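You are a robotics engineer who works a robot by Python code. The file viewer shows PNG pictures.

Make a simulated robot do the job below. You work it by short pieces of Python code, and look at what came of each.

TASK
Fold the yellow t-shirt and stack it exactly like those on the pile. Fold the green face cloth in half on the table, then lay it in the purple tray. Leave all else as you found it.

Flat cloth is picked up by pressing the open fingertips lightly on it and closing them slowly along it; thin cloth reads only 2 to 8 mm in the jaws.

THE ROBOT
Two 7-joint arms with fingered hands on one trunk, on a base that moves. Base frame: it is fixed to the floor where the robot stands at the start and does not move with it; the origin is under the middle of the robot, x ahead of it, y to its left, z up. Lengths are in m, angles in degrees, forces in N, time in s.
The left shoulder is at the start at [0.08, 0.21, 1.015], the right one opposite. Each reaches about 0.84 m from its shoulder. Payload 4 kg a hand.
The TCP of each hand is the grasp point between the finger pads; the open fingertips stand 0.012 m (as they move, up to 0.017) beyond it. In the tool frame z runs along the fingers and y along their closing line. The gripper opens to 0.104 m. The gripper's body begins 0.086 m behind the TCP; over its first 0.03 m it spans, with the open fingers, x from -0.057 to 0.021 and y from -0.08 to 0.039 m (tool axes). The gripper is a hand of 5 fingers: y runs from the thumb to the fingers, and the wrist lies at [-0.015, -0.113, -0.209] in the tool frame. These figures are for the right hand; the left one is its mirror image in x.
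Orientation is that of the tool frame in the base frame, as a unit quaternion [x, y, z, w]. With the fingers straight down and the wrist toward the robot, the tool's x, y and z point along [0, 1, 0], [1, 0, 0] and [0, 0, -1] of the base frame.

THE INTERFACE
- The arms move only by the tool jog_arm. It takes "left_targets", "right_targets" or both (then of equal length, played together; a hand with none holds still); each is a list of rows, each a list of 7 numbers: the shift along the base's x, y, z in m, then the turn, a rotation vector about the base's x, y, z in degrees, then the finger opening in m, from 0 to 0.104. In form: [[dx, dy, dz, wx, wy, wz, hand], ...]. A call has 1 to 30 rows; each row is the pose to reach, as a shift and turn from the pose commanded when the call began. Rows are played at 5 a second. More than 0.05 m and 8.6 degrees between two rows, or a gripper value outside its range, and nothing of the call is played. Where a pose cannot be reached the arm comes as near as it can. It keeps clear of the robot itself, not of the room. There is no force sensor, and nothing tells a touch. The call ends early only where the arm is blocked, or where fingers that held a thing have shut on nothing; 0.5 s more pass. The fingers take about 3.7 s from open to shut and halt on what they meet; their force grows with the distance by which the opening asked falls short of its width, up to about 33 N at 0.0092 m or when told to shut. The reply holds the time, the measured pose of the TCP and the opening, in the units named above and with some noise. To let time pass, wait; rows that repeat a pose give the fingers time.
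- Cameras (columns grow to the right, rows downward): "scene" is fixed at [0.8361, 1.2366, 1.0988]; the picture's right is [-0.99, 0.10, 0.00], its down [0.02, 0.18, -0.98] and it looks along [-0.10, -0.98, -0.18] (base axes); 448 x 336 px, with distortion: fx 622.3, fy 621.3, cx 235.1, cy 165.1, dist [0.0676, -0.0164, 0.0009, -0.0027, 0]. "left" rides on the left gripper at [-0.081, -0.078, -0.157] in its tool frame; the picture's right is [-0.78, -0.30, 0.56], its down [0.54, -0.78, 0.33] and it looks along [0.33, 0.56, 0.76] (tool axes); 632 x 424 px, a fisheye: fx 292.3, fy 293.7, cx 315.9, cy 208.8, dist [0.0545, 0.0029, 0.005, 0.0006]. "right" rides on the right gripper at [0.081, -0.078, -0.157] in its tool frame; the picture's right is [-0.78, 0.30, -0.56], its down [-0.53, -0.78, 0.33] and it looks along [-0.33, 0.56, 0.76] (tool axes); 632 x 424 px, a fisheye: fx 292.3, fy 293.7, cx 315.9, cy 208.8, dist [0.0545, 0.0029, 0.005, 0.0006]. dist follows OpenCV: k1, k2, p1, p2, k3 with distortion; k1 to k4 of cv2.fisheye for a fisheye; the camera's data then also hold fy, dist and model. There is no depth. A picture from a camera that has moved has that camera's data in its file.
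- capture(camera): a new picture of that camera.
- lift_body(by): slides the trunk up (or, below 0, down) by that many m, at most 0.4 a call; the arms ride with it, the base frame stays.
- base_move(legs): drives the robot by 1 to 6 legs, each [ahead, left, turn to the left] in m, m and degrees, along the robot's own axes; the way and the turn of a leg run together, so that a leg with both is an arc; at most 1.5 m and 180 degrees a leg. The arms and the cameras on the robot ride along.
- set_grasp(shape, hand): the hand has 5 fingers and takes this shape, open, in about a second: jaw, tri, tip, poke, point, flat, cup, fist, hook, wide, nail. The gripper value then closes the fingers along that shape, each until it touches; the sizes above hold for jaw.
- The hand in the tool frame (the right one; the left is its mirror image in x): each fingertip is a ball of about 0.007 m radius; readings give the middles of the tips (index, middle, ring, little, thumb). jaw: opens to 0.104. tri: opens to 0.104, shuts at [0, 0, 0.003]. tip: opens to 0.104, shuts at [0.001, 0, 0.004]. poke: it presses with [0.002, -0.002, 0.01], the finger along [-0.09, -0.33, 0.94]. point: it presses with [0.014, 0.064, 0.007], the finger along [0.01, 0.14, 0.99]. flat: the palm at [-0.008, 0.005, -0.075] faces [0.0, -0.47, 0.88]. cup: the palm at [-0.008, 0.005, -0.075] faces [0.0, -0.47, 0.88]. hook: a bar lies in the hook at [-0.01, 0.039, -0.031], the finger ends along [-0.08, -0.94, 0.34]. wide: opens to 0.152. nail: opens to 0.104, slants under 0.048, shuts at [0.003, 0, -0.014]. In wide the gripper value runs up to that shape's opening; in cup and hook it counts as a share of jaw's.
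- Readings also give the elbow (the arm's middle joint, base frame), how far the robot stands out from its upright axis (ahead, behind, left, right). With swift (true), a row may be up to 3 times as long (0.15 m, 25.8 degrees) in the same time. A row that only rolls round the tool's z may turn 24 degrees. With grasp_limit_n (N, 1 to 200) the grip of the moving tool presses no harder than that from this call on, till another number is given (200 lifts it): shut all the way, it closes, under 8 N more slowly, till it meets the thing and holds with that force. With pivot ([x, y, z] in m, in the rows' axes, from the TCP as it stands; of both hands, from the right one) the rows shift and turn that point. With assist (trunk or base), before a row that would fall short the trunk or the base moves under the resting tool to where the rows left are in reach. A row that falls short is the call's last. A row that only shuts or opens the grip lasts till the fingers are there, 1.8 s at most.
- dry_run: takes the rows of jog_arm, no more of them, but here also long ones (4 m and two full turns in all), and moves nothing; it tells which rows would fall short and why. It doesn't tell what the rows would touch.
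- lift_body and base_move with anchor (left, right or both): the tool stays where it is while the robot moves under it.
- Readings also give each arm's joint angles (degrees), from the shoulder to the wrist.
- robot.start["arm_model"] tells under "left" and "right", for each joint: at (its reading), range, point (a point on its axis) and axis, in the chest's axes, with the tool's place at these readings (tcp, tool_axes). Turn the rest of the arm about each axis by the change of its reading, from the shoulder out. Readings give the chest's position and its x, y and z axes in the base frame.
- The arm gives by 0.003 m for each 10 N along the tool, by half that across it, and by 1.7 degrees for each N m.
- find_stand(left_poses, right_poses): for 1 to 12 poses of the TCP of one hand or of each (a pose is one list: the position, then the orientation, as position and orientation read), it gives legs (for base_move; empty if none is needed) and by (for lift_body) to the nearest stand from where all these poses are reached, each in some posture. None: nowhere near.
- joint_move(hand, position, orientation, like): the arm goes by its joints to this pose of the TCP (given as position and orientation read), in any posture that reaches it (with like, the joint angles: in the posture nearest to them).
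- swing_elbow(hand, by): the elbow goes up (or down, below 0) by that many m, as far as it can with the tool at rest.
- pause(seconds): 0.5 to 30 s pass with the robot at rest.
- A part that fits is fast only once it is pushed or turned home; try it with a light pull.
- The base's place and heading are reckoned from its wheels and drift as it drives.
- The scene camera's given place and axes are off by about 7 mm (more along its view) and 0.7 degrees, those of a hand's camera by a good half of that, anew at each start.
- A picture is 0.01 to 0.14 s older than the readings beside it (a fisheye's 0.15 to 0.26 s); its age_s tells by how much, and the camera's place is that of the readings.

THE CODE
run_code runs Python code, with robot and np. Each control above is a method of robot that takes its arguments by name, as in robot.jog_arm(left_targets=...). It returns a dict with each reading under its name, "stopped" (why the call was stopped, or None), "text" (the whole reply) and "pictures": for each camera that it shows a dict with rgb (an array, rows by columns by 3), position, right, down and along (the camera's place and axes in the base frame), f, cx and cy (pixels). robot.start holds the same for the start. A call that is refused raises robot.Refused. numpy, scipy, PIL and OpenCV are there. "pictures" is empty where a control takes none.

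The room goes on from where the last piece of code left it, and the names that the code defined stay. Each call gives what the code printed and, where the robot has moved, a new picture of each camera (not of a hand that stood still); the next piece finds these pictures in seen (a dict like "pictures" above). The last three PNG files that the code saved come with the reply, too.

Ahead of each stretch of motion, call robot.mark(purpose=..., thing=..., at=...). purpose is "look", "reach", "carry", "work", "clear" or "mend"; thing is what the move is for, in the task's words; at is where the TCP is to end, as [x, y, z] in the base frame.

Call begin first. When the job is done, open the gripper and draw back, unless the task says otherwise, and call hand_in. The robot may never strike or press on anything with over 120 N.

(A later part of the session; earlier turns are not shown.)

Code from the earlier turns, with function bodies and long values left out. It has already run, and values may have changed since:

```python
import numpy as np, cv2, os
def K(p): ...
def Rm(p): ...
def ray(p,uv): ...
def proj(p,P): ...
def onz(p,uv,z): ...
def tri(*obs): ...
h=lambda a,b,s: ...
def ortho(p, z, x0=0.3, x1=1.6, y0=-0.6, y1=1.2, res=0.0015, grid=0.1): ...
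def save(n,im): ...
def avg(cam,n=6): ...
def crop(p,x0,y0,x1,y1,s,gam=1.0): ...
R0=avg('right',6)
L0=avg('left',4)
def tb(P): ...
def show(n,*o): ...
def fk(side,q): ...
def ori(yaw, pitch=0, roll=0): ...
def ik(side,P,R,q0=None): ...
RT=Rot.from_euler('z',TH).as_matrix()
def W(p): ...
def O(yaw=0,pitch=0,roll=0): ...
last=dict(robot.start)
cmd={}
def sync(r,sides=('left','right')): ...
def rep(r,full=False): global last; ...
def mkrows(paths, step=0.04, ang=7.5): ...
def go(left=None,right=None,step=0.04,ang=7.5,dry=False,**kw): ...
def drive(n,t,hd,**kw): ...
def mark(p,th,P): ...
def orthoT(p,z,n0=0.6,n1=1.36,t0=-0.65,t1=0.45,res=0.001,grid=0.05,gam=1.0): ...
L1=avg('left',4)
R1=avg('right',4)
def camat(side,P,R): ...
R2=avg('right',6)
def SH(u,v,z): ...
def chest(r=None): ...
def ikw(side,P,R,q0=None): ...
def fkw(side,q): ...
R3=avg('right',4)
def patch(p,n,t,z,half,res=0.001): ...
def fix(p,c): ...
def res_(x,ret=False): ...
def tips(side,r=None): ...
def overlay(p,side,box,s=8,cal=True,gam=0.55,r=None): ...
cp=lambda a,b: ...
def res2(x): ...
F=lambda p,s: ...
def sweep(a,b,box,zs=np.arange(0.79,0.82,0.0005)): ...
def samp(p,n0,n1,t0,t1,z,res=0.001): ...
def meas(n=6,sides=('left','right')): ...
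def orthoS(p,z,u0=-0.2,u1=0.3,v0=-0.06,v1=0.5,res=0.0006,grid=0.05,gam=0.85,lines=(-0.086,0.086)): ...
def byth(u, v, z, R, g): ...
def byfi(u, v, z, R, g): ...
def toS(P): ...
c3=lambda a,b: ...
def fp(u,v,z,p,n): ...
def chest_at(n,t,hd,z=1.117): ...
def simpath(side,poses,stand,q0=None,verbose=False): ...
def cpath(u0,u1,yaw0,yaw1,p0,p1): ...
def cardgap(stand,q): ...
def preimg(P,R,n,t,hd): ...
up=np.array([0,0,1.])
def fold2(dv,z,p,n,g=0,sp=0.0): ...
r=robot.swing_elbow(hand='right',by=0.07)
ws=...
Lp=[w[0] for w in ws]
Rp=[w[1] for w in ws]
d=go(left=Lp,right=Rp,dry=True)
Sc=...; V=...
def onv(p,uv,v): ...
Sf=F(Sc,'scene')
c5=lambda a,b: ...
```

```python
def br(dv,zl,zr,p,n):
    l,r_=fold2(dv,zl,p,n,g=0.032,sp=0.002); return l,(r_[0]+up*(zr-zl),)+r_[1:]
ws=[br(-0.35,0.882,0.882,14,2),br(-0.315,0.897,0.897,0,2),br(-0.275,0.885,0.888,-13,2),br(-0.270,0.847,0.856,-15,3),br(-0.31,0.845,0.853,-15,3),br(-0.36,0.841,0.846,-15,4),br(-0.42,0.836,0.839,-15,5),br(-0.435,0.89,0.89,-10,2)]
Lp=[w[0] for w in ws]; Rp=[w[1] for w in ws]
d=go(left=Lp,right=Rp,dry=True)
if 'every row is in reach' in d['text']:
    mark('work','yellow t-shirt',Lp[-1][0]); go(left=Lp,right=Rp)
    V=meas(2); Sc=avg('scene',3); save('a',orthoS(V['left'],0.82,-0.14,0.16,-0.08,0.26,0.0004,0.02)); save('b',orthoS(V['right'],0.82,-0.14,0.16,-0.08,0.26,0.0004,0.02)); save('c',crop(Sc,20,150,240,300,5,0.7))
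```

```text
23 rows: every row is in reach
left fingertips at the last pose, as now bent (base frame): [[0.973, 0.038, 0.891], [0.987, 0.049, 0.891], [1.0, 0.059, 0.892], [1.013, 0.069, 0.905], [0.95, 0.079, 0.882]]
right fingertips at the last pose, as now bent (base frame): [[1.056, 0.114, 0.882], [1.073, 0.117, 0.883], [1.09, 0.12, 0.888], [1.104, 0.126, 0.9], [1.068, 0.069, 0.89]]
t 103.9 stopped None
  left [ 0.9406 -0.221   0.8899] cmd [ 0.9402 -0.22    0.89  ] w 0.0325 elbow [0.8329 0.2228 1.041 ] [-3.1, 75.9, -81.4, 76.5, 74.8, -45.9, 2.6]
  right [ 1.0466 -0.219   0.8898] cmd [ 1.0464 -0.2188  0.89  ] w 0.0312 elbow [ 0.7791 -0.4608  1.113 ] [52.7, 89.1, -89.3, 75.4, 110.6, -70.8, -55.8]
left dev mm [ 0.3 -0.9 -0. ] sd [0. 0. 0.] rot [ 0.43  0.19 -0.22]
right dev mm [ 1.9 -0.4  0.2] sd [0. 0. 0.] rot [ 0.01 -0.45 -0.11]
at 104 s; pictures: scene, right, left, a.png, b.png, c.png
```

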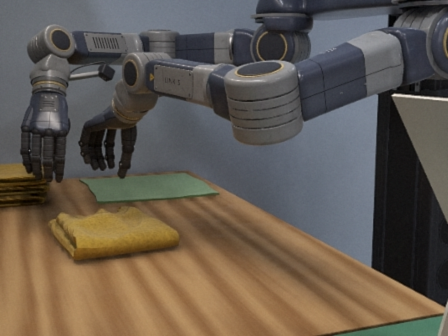

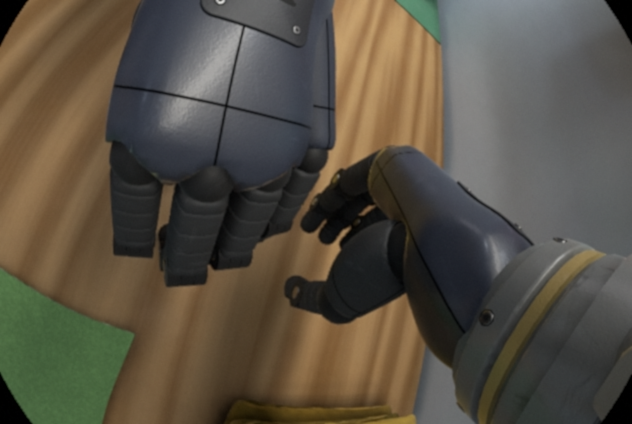

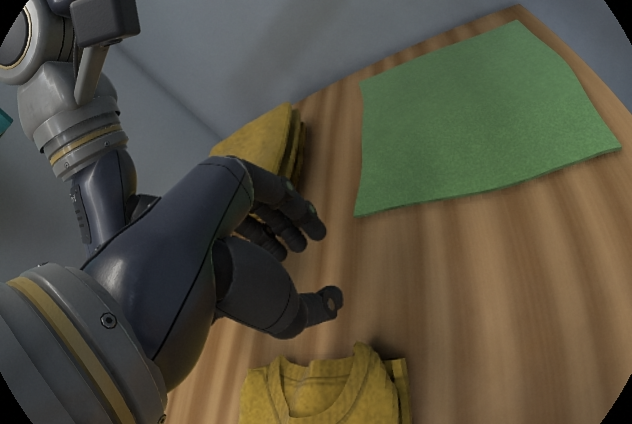

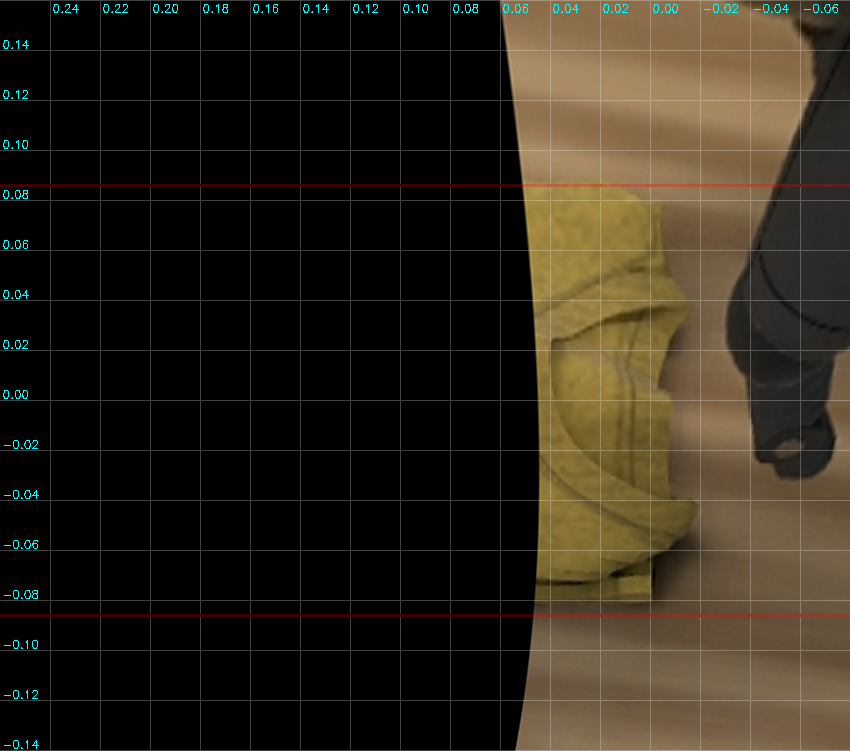

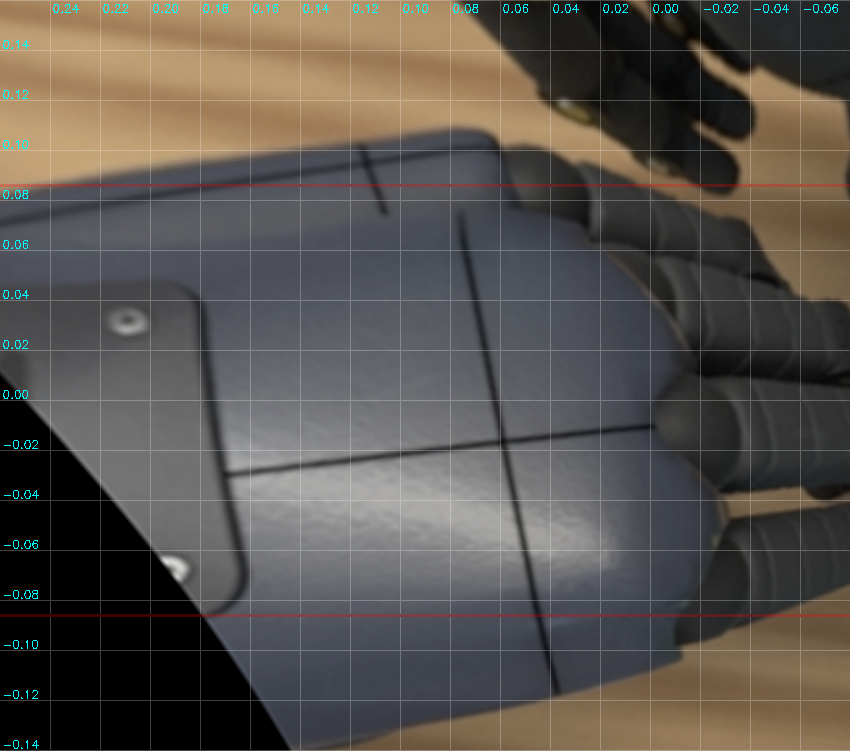

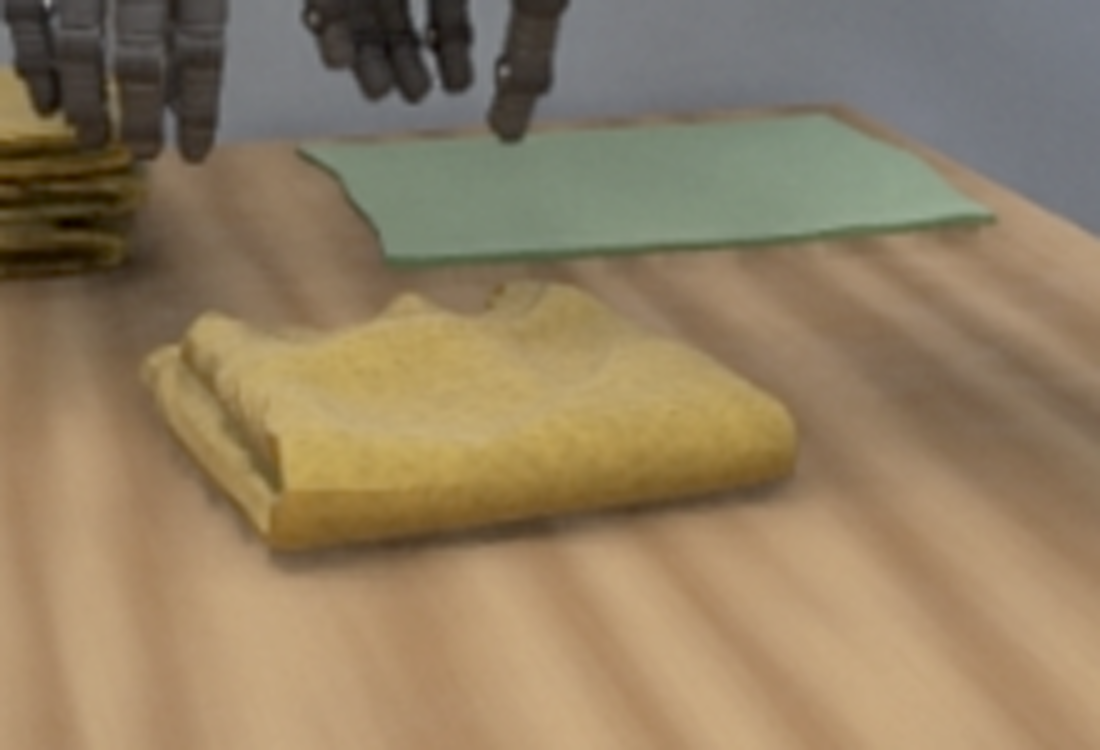

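```python
def hline(p,uvs):
    d=tb(ray(p,uvs)); a=np.arctan2(d[:,1],d[:,0]); print(np.degrees(a)); return tb(p['position'])[:2],np.array([np.cos(a.mean()),np.sin(a.mean())])
Ls=[hline(F(R2,'right'),[(284,77),(315,37),(343,3)]),hline(V['left'],[(220,140),(170,95),(125,50)]),hline(F(R0,'right'),[(400,32),(417,14),(431,2)])]
A_=sum(np.eye(2)-np.outer(d,d) for o,d in Ls); b_=sum((np.eye(2)-np.outer(d,d))@o for o,d in Ls); print('room corner',np.linalg.solve(A_,b_))
print('table corner',tb(onz(V['left'],[(519,5)],0.801)),tb(onz(F(R2,'right'),[(280,81)],0.801)))
VG=V['left']; save('a',orthoT(VG,0.803,0.62,1.05,-0.65,-0.22,0.0005))
def rel(n,t,hd,x,y): a=np.radians(hd); return [n+x*np.cos(a)-y*np.sin(a),t+x*np.sin(a)+y*np.cos(a)]
now=(0.488,-0.028,5.6)
print('pick'); o=simpath('left',[(W([0.96,-0.1,0.91]),O(-78,0)),(W([0.975,0.05,0.88]),O(-85,25)),(W([0.975,0.04,0.818]),O(-85,30)),(W([0.98,0.0,0.95]),O(-85,25)),(W([0.99,-0.08,1.09]),O(-80,15))],now,verbose=True); print([round(cardgap(now,x[1]),3) for x in o])
for st in [(0.56,0.01,-45),(0.56,0.0,-40)]:
    print(st); simpath('left',[(W([1.0,-0.35,1.1]),O(-60,15)),(W([1.1,-0.4,1.1]),O(-30,20)),(W([1.19,-0.4245,1.08]),O(0,30)),(W([1.13,-0.4245,0.98]),O(0,35)),(W([1.05,-0.4245,0.885]),O(0,40))],st,q0=o[-1][1],verbose=True)
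print('park'); simpath('right',[(W([1.0,-0.22,0.95]),O(60,0)),(W([*rel(*now,0.43,-0.22),1.02]),O(20,15))],now,verbose=True);
```

```text
[-49.5473 -49.5489 -49.5407]
[-44.3173 -44.6011 -45.3539]
[-27.6249 -27.2735 -27.3356]
room corner [ 1.3265 -0.6366]
table corner [[ 0.672  -0.6089  0.801 ]] [[ 1.3099 -0.6168  0.801 ]]
pick
left 0.0 [  9.  80. -77.  78.  89. -65. -19.] elbow [0.83 0.28 1.06] wrist [0.95 0.01 1.12]
left 0.0 [ 37.  56. -65.  78. 105. -73. -65.] elbow [0.71 0.37 0.94] wrist [0.97 0.24 1.02]
left 0.0 [ 37.  47. -66.  71. 106. -71. -77.] elbow [0.69 0.35 0.91] wrist [0.97 0.24 0.94]
left 0.0 [ 30.  64. -62.  80. 106. -70. -53.] elbow [0.75 0.36 0.98] wrist [0.98 0.19 1.09]
left 0.0 [ 13.  91. -60.  71. 105. -72. -27.] elbow [0.82 0.3  1.12] wrist [0.98 0.08 1.26]
[np.float64(0.206), np.float64(0.13), np.float64(0.149), np.float64(0.136), np.float64(0.197)]
(0.56, 0.01, -45)
left 0.0 [ 29.  94. -61.  94.  58. -83.  45.] elbow [1.05 0.03 1.13] wrist [ 0.93 -0.2   1.27]
left 0.0 [ 16.  98. -71.  71.  39. -87.  63.] elbow [ 1.03 -0.03  1.15] wrist [ 0.95 -0.3   1.26]
left 0.0 [ -5.  97. -84.  32.  23. -87.  78.] elbow [ 0.97 -0.11  1.15] wrist [ 0.99 -0.41  1.2 ]
left 0.0 [ -5.  86. -90.  46.  16. -95.  95.] elbow [ 0.97 -0.11  1.1 ] wrist [ 0.92 -0.41  1.09]
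left 0.0 [ -14.   75.  -96.   46.   10. -102.  108.] elbow [ 0.93 -0.14  1.04] wrist [ 0.83 -0.41  0.97]
(0.56, 0.0, -40)
left 0.0 [ 24.  95. -62.  92.  59. -81.  44.] elbow [1.05 0.04 1.14] wrist [ 0.93 -0.2   1.27]
left 0.0 [ 10.  99. -73.  68.  40. -85.  63.] elbow [ 1.02 -0.02  1.16] wrist [ 0.95 -0.3   1.26]
left 0.0 [-13.  98. -86.  26.  24. -83.  77.] elbow [ 0.95 -0.11  1.16] wrist [ 0.99 -0.41  1.2 ]
left 0.0 [-11.  87. -91.  42.  17. -93.  94.] elbow [ 0.96 -0.11  1.1 ] wrist [ 0.92 -0.41  1.09]
left 0.0 [ -20.   76.  -97.   43.   12. -100.  108.] elbow [ 0.92 -0.13  1.05] wrist [ 0.83 -0.41  0.97]
park
right 0.0 [ 66.  93. -85.  93. 112. -63. -31.] elbow [ 0.71 -0.5   1.13] wrist [ 0.96 -0.33  1.16]
right 0.0 [ 81.  90. -68. 129.  73. -65.  39.] elbow [ 0.65 -0.53  1.11] wrist [ 0.79 -0.28  1.19]
at 104 s; pictures: a.png
```

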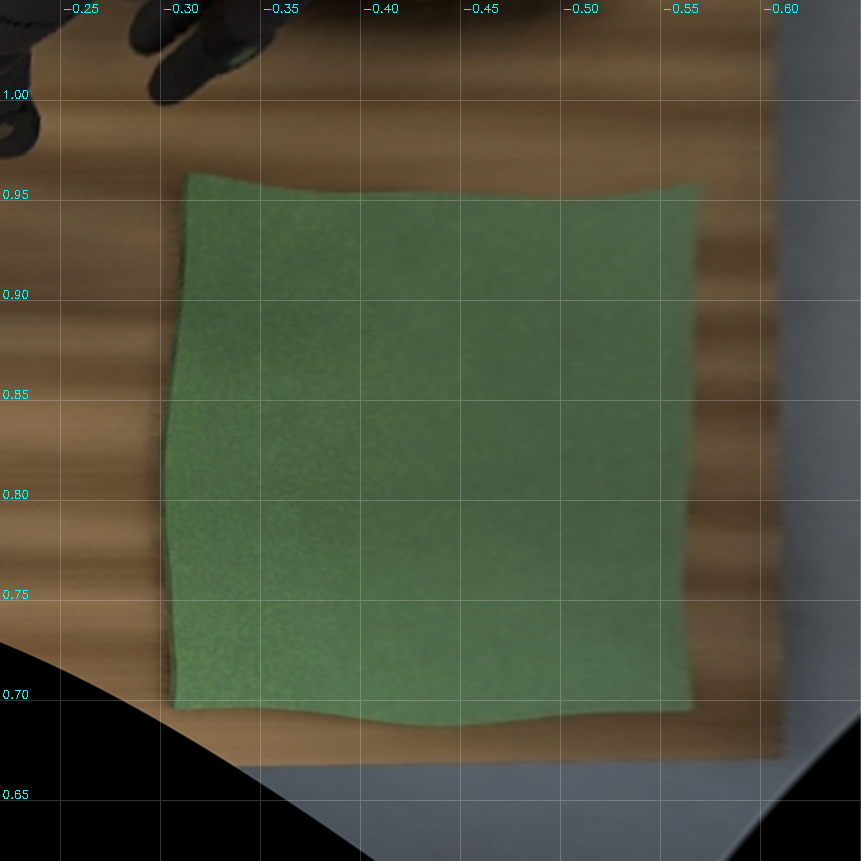

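```python
Lp=[(W([0.95,-0.13,0.915]),O(-75,10),0.045),(W([0.975,0.03,0.91]),O(-84,20),0.06),(W([0.975,0.06,0.895]),O(-85,24),0.06)]
Rp=[(W([1.04,-0.225,0.96]),O(70,0),0.032),(W([0.97,-0.215,1.00]),O(35,10),0.032),(W([*rel(*now,0.44,-0.21),1.01]),O(18,14),0.032)]
d=go(left=Lp,right=Rp,dry=True)
if 'every row is in reach' in d['text']:
    mark('reach','yellow t-shirt',Lp[-1][0]); go(left=Lp,right=Rp); print(last['stands out'])
    V=meas(2); save('a',orthoS(V['left'],0.825,-0.14,0.16,-0.08,0.26,0.0004,0.02)); save('b',orthoS(V['right'],0.825,-0.14,0.16,-0.08,0.26,0.0004,0.02))
```

```text
11 rows: every row is in reach
left fingertips at the last pose, as now bent (base frame): [[0.919, 0.316, 0.901], [0.935, 0.322, 0.902], [0.951, 0.329, 0.903], [0.963, 0.338, 0.916], [0.909, 0.358, 0.882]]
right fingertips at the last pose, as now bent (base frame): [[0.978, 0.106, 1.012], [0.987, 0.092, 1.012], [0.997, 0.078, 1.016], [1.005, 0.065, 1.028], [0.943, 0.075, 1.001]]
t 106.7 stopped None
  left [0.975  0.0602 0.8948] cmd [0.975 0.06  0.895] w 0.0583 elbow [0.7144 0.387  0.968 ] [39.4, 61.5, -69.6, 79.0, 110.7, -71.1, -63.8]
  right [ 0.9465 -0.1942  1.0101] cmd [ 0.9464 -0.1941  1.01  ] w 0.0312 elbow [ 0.644  -0.5172  1.182 ] [81.2, 103.5, -75.8, 129.4, 72.8, -53.9, 50.0]
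[0.56, 0.27, 0.47, 0.57]
left dev mm [ 0.1  0.1 -0.4] sd [0. 0. 0.] rot [ 0.18  0.   -0.15]
right dev mm [ 0.2 -0.4 -0.1] sd [0. 0. 0.] rot [ 0.1  -0.   -0.17]
at 107 s; pictures: scene, right, left, a.png, b.png
```

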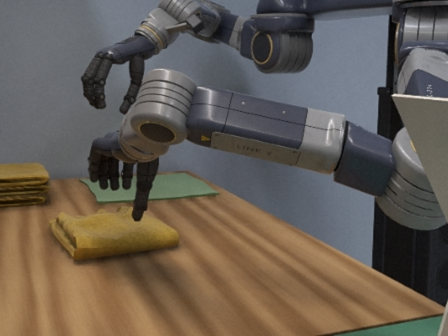

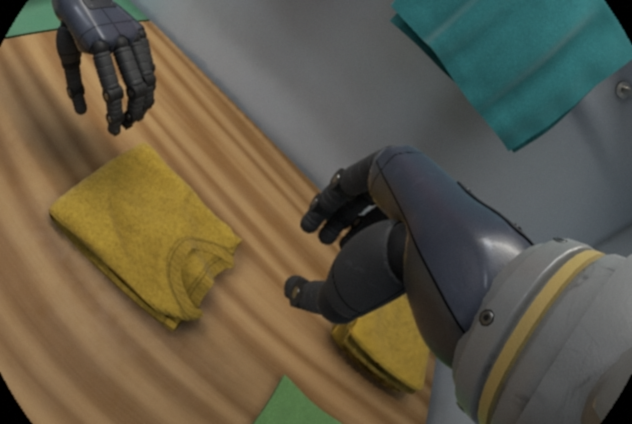

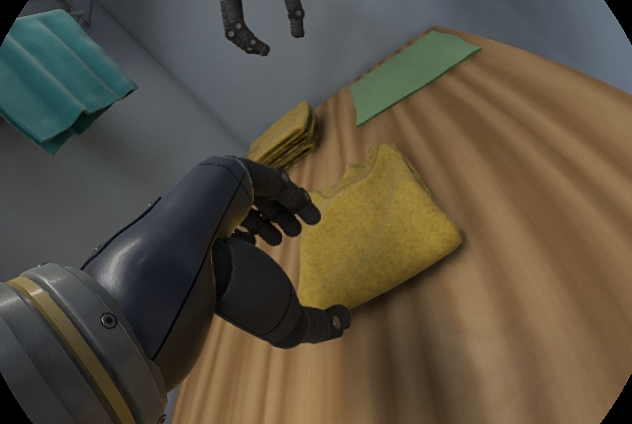

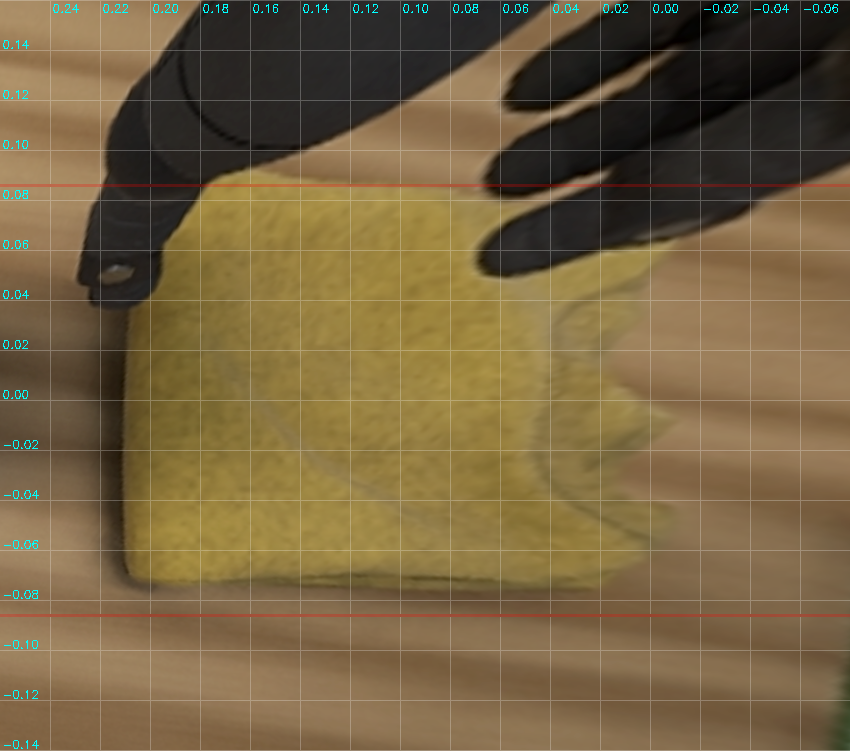

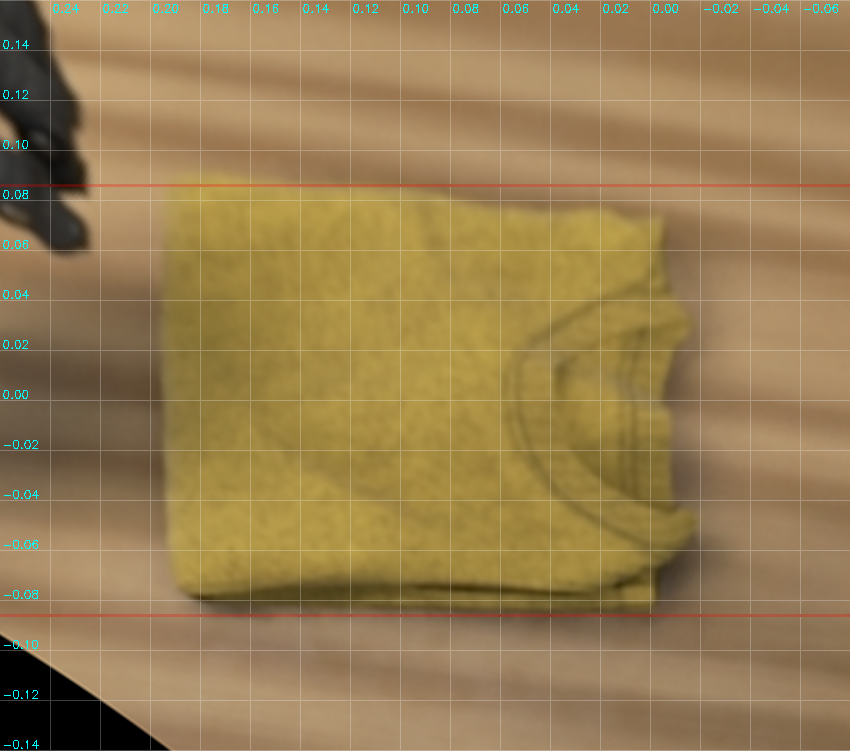

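```python
yw=-86
def tp(v,z,p,gg,g,n): return (byth(0.004,v,z,O(yw,p),gg),O(yw,p),g,n)
Lp=[tp(0.220,0.84,21,0.055,0.055,2),tp(0.218,0.8095,20,0.055,0.055,4),tp(0.200,0.8090,24,0.035,0.035,5),tp(0.185,0.8090,30,0.014,0.014,5),tp(0.185,0.8090,30,0.014,0.0,4)]
o=simpath('left',[(w[0],w[1]) for w in Lp],now,verbose=True)
d=go(left=Lp,dry=True)
if 'every row is in reach' in d['text']:
    mark('reach','yellow t-shirt',Lp[-1][0])
    try: go(left=Lp,grasp_limit_n=18)
    except RuntimeError: pass
    print(last['left_fingertips']); print(toS(tips('left')))
    V=meas(2); save('a',crop(V['left'],200,130,500,380,3.5,0.6)); save('b',crop(V['right'],20,60,280,340,3.5,0.7)); save('c',crop(avg('scene',2),20,150,240,300,5,0.7))
```

```text
left 0.0 [ 37.  59. -74.  79. 106. -67. -64.] elbow [0.72 0.37 0.96] wrist [0.97 0.21 1.01]
left 0.0 [ 36.  56. -76.  77. 104. -65. -66.] elbow [0.72 0.37 0.95] wrist [0.97 0.21 0.98]
left 0.0 [ 36.  54. -74.  75. 107. -65. -70.] elbow [0.71 0.36 0.94] wrist [0.97 0.21 0.97]
left 0.0 [ 36.  50. -72.  73. 110. -66. -77.] elbow [0.7  0.35 0.92] wrist [0.97 0.22 0.94]
left 0.0 [ 36.  50. -72.  73. 110. -66. -77.] elbow [0.7  0.35 0.92] wrist [0.97 0.22 0.94]
20 rows: every row is in reach
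left fingertips at the last pose, as now bent (base frame): [[0.929, 0.261, 0.833], [0.946, 0.266, 0.834], [0.961, 0.274, 0.837], [0.973, 0.283, 0.849], [0.912, 0.323, 0.797]]
t 111.1 stopped None
  left [0.9679 0.0156 0.8195] cmd [0.968  0.0154 0.819 ] w 0.0099 elbow [0.6986 0.3521 0.918 ] [36.0, 49.5, -71.6, 73.6, 109.4, -65.8, -75.7]
  right [ 0.9465 -0.1942  1.0099] cmd [ 0.9464 -0.1941  1.01  ] w 0.0312 elbow [ 0.644  -0.5172  1.182 ] [81.2, 103.5, -75.9, 129.3, 72.9, -53.9, 49.8]
[[-0.0062, 0.0133, 0.0037], [0.0106, 0.0099, 0.0035], [0.0278, 0.0088, 0.0004], [0.0429, 0.0093, -0.0118], [-0.0016, -0.0053, 0.0001]]
[[-0.0035  0.1609  0.8229]
 [ 0.0134  0.1631  0.8214]
 [ 0.0307  0.1648  0.8236]
 [ 0.0461  0.1697  0.8344]
 [ 0.002   0.1786  0.8168]]
left dev mm [0.1 0.1 0.4] sd [0. 0. 0.] rot [ 0.25 -0.03 -0.09]
right dev mm [ 0.2 -0.4 -0.2] sd [0. 0. 0.] rot [ 0.1   0.07 -0.1 ]
at 112 s; pictures: scene, left, a.png, b.png, c.png
```

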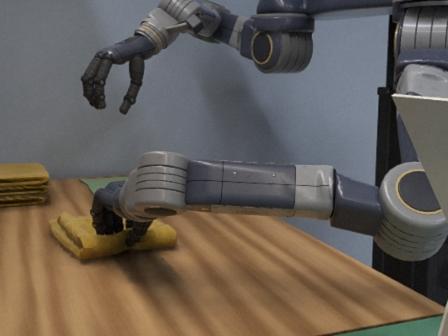

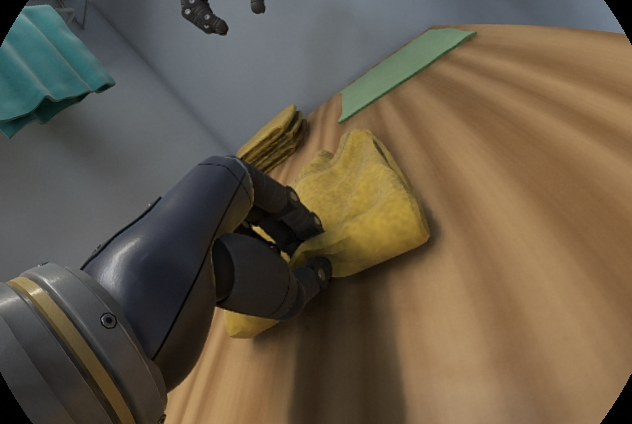

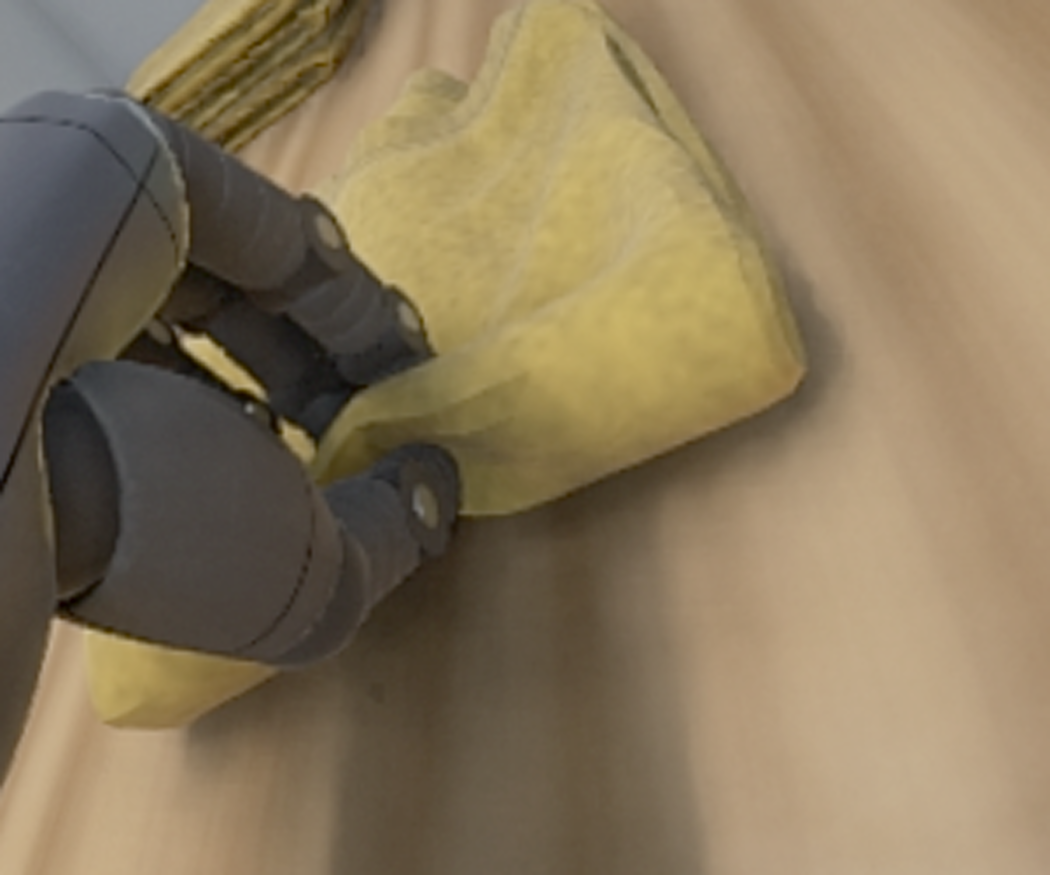

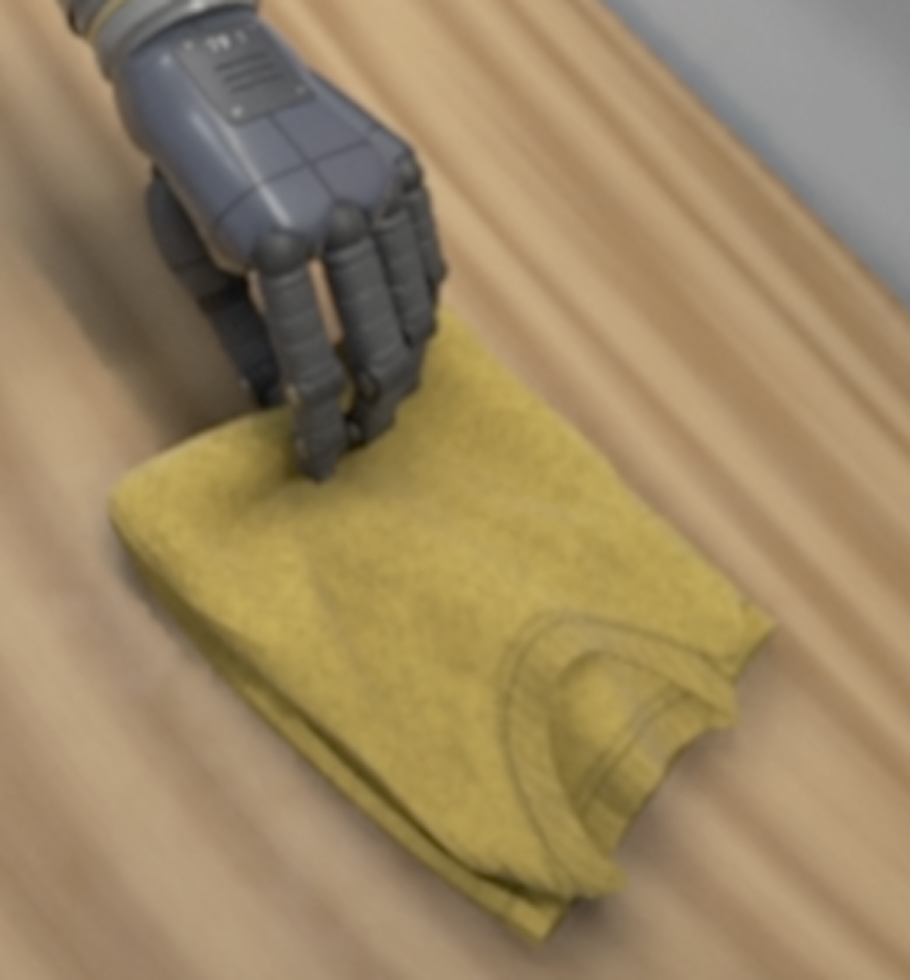

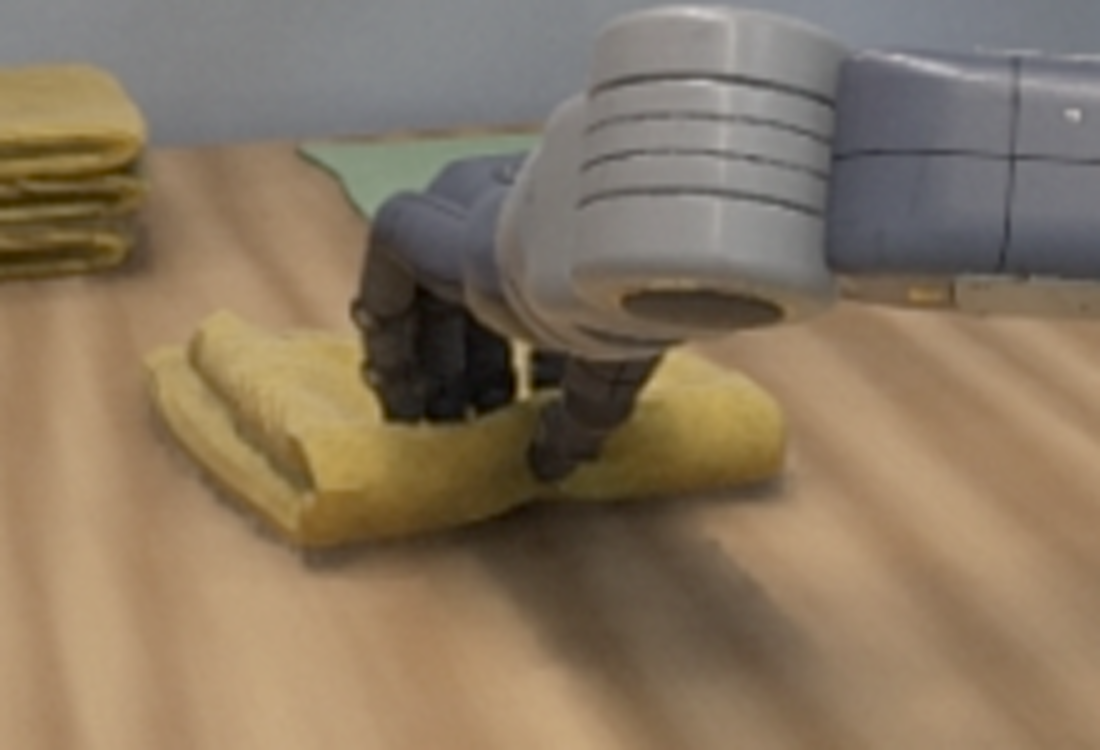

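```python
g0=toS(cmd['left'][0]); print(g0)
Lp=[(SH(g0[0],0.170,0.84),O(yw,30),0,2),(SH(g0[0],0.158,0.885),O(yw,28),0,3),(SH(g0[0],0.135,0.93),O(yw,24),0,3)]
mark('carry','yellow t-shirt',W([1.05,-0.4245,0.885])); go(left=Lp)
V=meas(2); save('a',crop(V['left'],200,130,500,380,3.5,0.6)); save('b',crop(V['right'],0,0,300,340,3,0.7)); save('c',crop(avg('scene',2),20,120,240,300,5,0.7))
```

```text
[0.0034 0.1737 0.819 ]
t 113.7 stopped None
  left [ 0.9728 -0.0239  0.93  ] cmd [ 0.9727 -0.0231  0.93  ] w 0.0063 elbow [0.7566 0.3576 0.989 ] [28.6, 66.0, -69.1, 81.1, 108.3, -63.7, -53.1]
  right [ 0.9465 -0.1945  1.0098] cmd [ 0.9464 -0.1941  1.01  ] w 0.0312 elbow [ 0.644  -0.5172  1.183 ] [81.2, 103.4, -76.1, 129.4, 72.6, -53.8, 49.9]
left dev mm [ 0.3 -0.7 -0.3] sd [0.2 0.1 0.1] rot [-0.   -0.1  -0.13]
right dev mm [ 0.3 -0.5 -0.2] sd [0. 0. 0.] rot [ 0.11  0.08 -0.1 ]
at 118 s; pictures: scene, left, a.png, b.png, c.png
```

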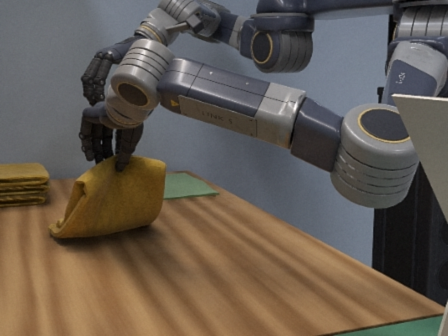

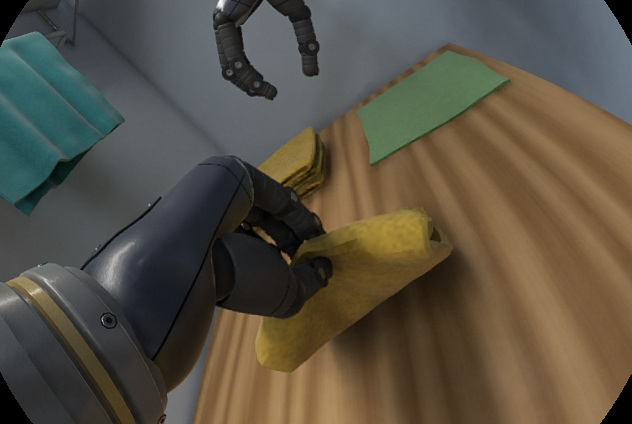

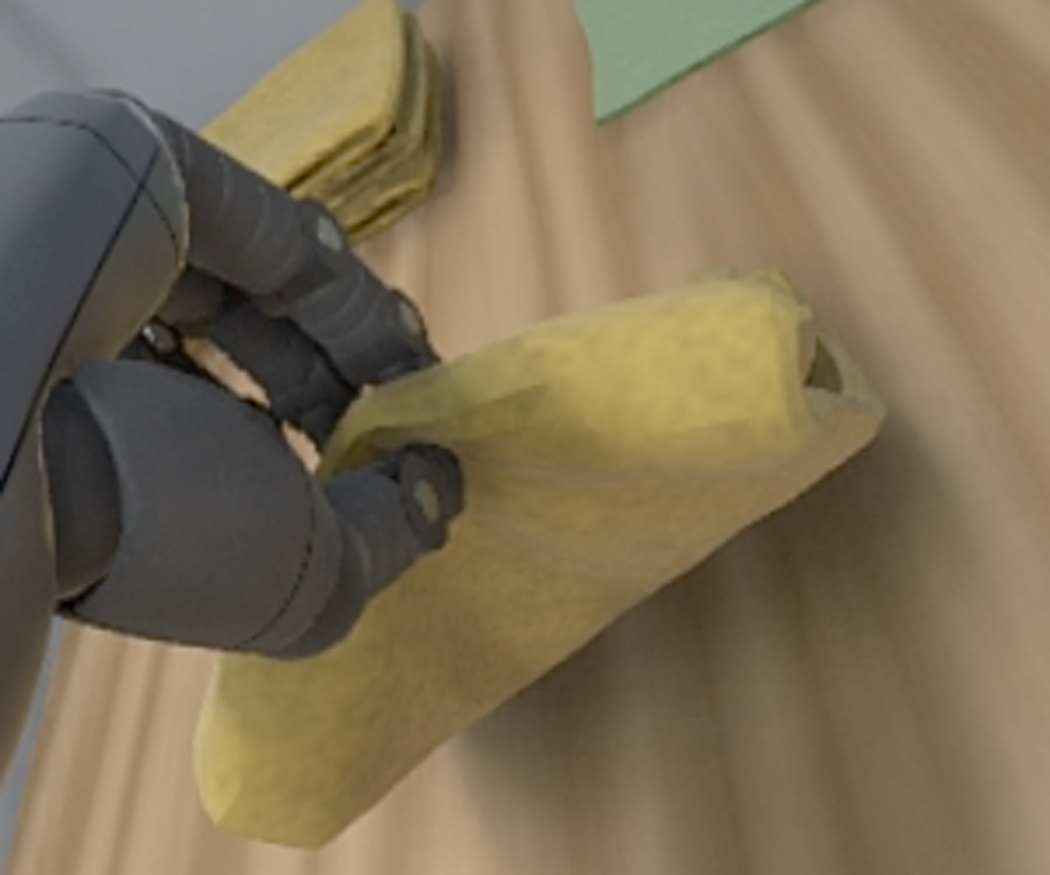

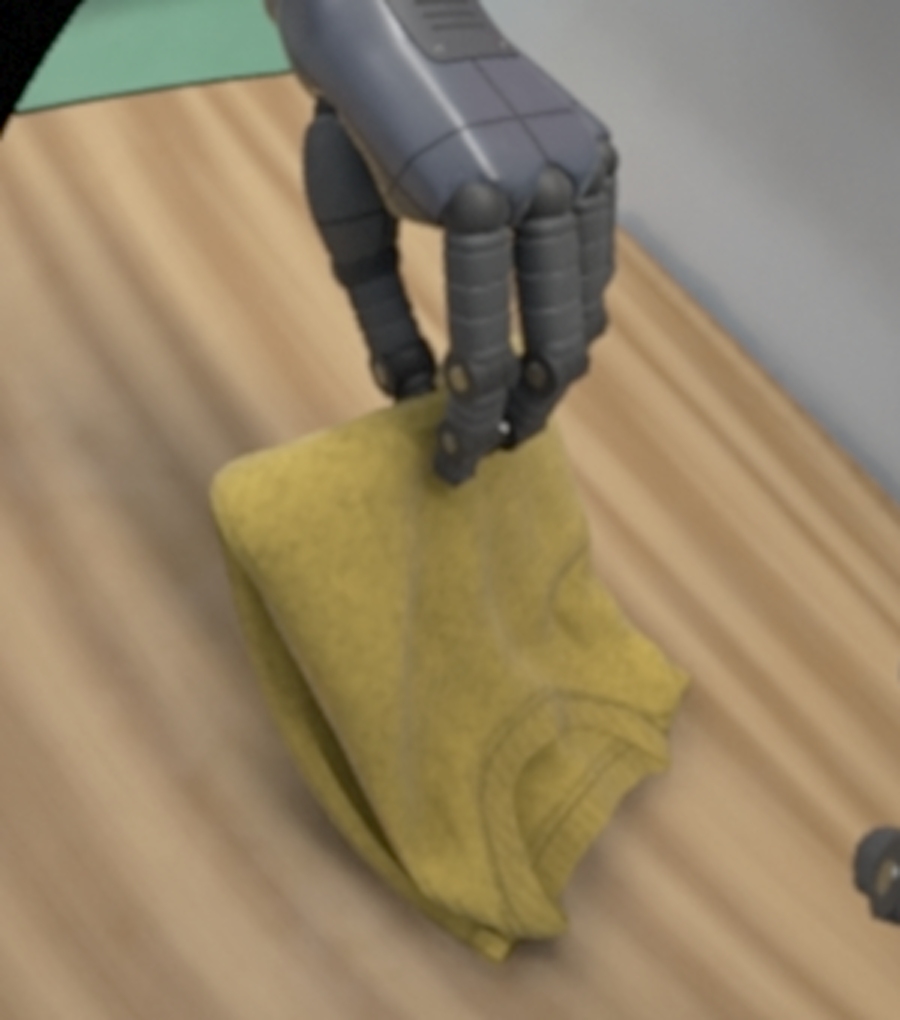

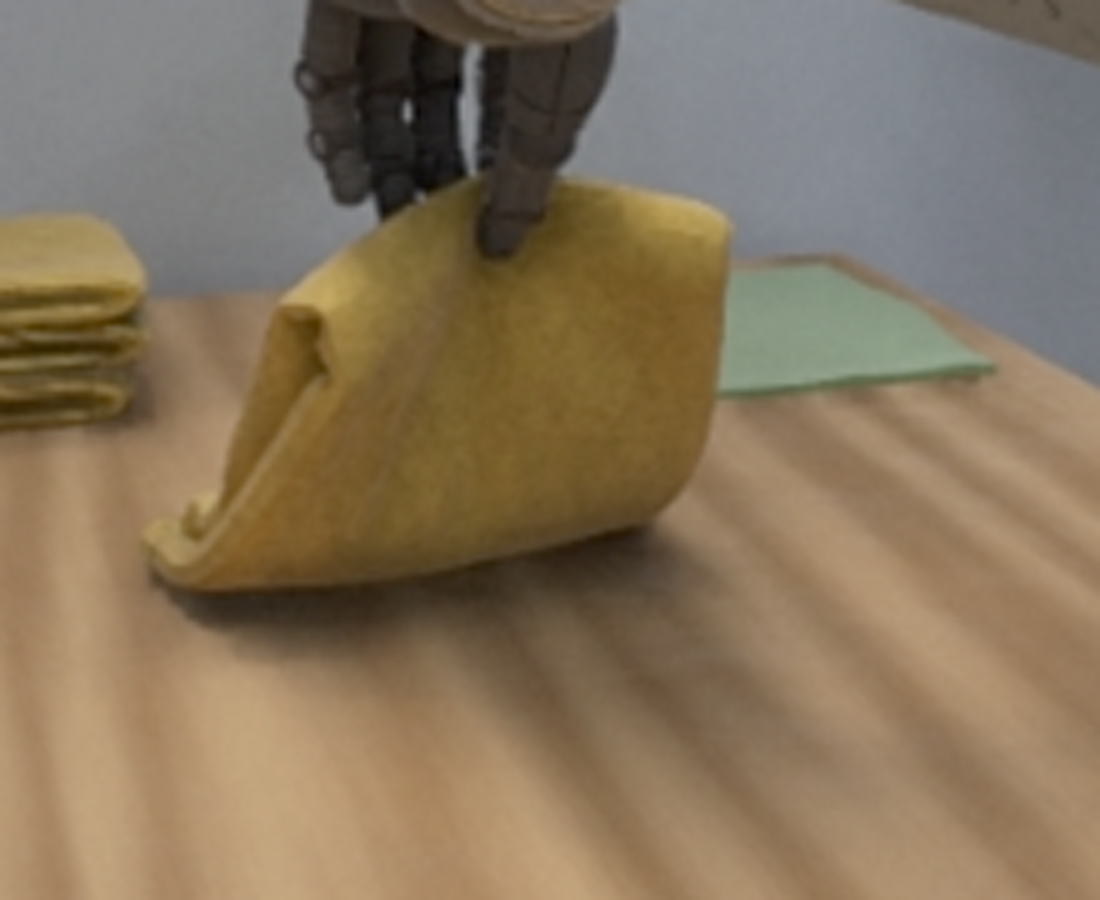

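```python
Rk=V['right']; Lk=V['left']
show('teal A',(Rk,(513,151)),(Lk,(30,214)))
show('teal A2',(Rk,(513,151)),(Lk,(124,121)))
show('teal A3',(Rk,(513,151)),(F(R1,'right'),(506,92)))
show('teal A4',(F(R3,'right'),(576,77)),(F(R1,'right'),(506,92)))
show('red A',(F(L1,'left'),(155,38)),(F(L0,'left'),(95,50)))
def wall(p,n=1.30,t0=-0.66,t1=1.0,z0=0.8,z1=1.6,res=0.0015):
    Z,T=np.meshgrid(np.arange(z1,z0,-res),np.arange(t1,t0,-res),indexing='ij')
    uv=proj(p,np.stack([np.full(Z.size,n),T.ravel(),Z.ravel()],1)@RT.T).astype(np.float32)
    im=np.ascontiguousarray(cv2.remap(p['rgb'],uv[:,0].reshape(Z.shape),uv[:,1].reshape(Z.shape),cv2.INTER_CUBIC))
    for z in np.arange(0.9,z1,0.1): r=int((z1-z)/res); cv2.line(im,(0,r),(im.shape[1],r),(200,200,200),1); cv2.putText(im,f'{z:.1f}',(2,r-2),0,0.4,(0,255,255),1)
    for t in np.arange(-0.6,t1,0.1): c=int((t1-t)/res); cv2.line(im,(c,0),(c,im.shape[0]),(200,200,200),1); cv2.putText(im,f'{t:.1f}',(c+2,12),0,0.4,(0,255,255),1)
    return im
save('a',np.vstack([wall(Rk,1.27),wall(Lk,1.27)]))
```

```text
teal A [1.6248 0.1021 1.1778] [0.0988, 0.0988] table frame [ 1.5849 -0.3719  1.1778]
teal A2 [1.2753 0.0427 1.1392] [0.0013, 0.0013] table frame [ 1.2332 -0.3277  1.1392]
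teal A3 [1.2744 0.045  1.1382] [0.0029, 0.0029] table frame [ 1.233  -0.3252  1.1382]
teal A4 [1.2533 0.0505 1.1392] [0.0016, 0.0016] table frame [ 1.2144 -0.3138  1.1392]
red A [1.0959 0.6559 1.1385] [0.0006, 0.0006] table frame [1.2387 0.3111 1.1385]
at 118 s; pictures: a.png
```

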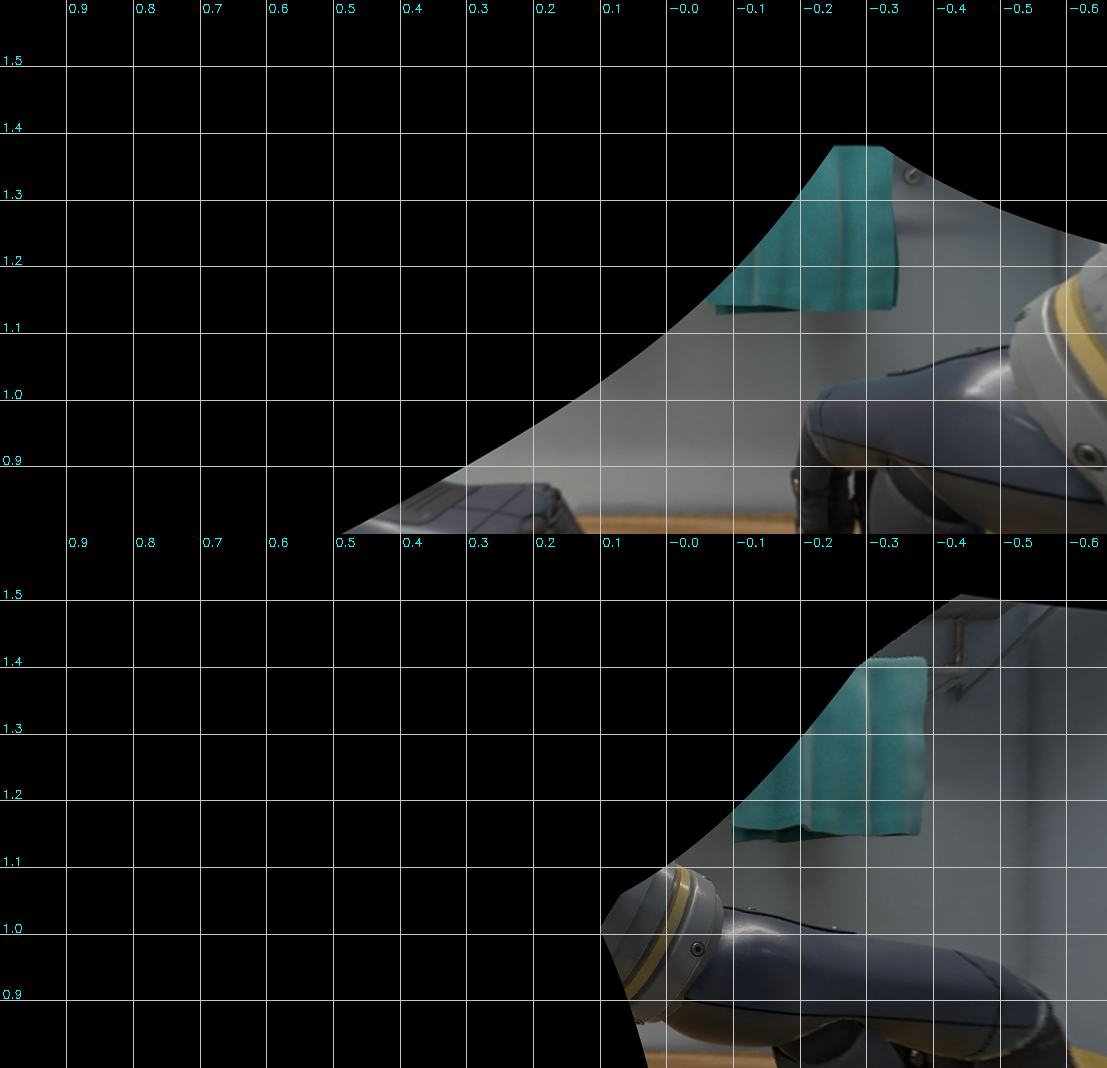

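```python
Lp=[(SH(0.004,0.110,0.975),O(yw,22),0,2),(SH(0.006,0.10,1.02),O(yw,20),0,2),(W([0.995,-0.025,1.075]),O(-70,20),0,3),(W([1.03,0.06,1.11]),O(-28,22),0,7),(W([1.053,0.13,1.115]),O(10,25),0,7)]
o=simpath('left',[(w[0],w[1]) for w in Lp],now,verbose=True); print([round(cardgap(now,x[1]),3) for x in o])
d=go(left=Lp,dry=True)
if 'every row is in reach' in d['text']:
    go(left=Lp); print(last['stands out'])
    save('c',crop(avg('scene',1),0,0,240,300,3,0.7))
```

```text
left 0.0 [ 24.  73. -67.  79. 109. -64. -46.] elbow [0.78 0.34 1.03] wrist [0.98 0.14 1.13]
left 0.0 [ 20.  81. -65.  77. 111. -67. -41.] elbow [0.8  0.33 1.06] wrist [0.98 0.12 1.18]
left 0.0 [ 27.  88. -64.  84. 105. -62. -21.] elbow [0.79 0.36 1.1 ] wrist [0.95 0.15 1.23]
left 0.0 [ 36.  94. -62.  99.  69. -65.  31.] elbow [0.76 0.4  1.13] wrist [0.87 0.16 1.26]
left 0.0 [ 32. 100. -68. 100.  45. -88.  67.] elbow [0.77 0.38 1.16] wrist [0.86 0.11 1.26]
[np.float64(0.147), np.float64(0.159), np.float64(0.139), np.float64(0.137), np.float64(0.163)]
21 rows: every row is in reach
left fingertips at the last pose, as now bent (base frame): [[0.986, 0.429, 1.117], [0.975, 0.442, 1.116], [0.963, 0.455, 1.117], [0.953, 0.467, 1.129], [0.969, 0.426, 1.112]]
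t 126.3 stopped None
  left [1.0532 0.13   1.1148] cmd [1.053 0.13  1.115] w 0.0055 elbow [0.7619 0.3852 1.183 ] [32.6, 104.0, -70.9, 100.4, 48.2, -86.1, 70.2]
  right [ 0.9466 -0.1935  1.0097] cmd [ 0.9464 -0.1941  1.01  ] w 0.0312 elbow [ 0.644  -0.5172  1.182 ] [81.1, 103.6, -75.7, 129.3, 73.1, -54.0, 49.9]
[0.62, 0.27, 0.45, 0.57]
at 127 s; pictures: scene, left, c.png
```

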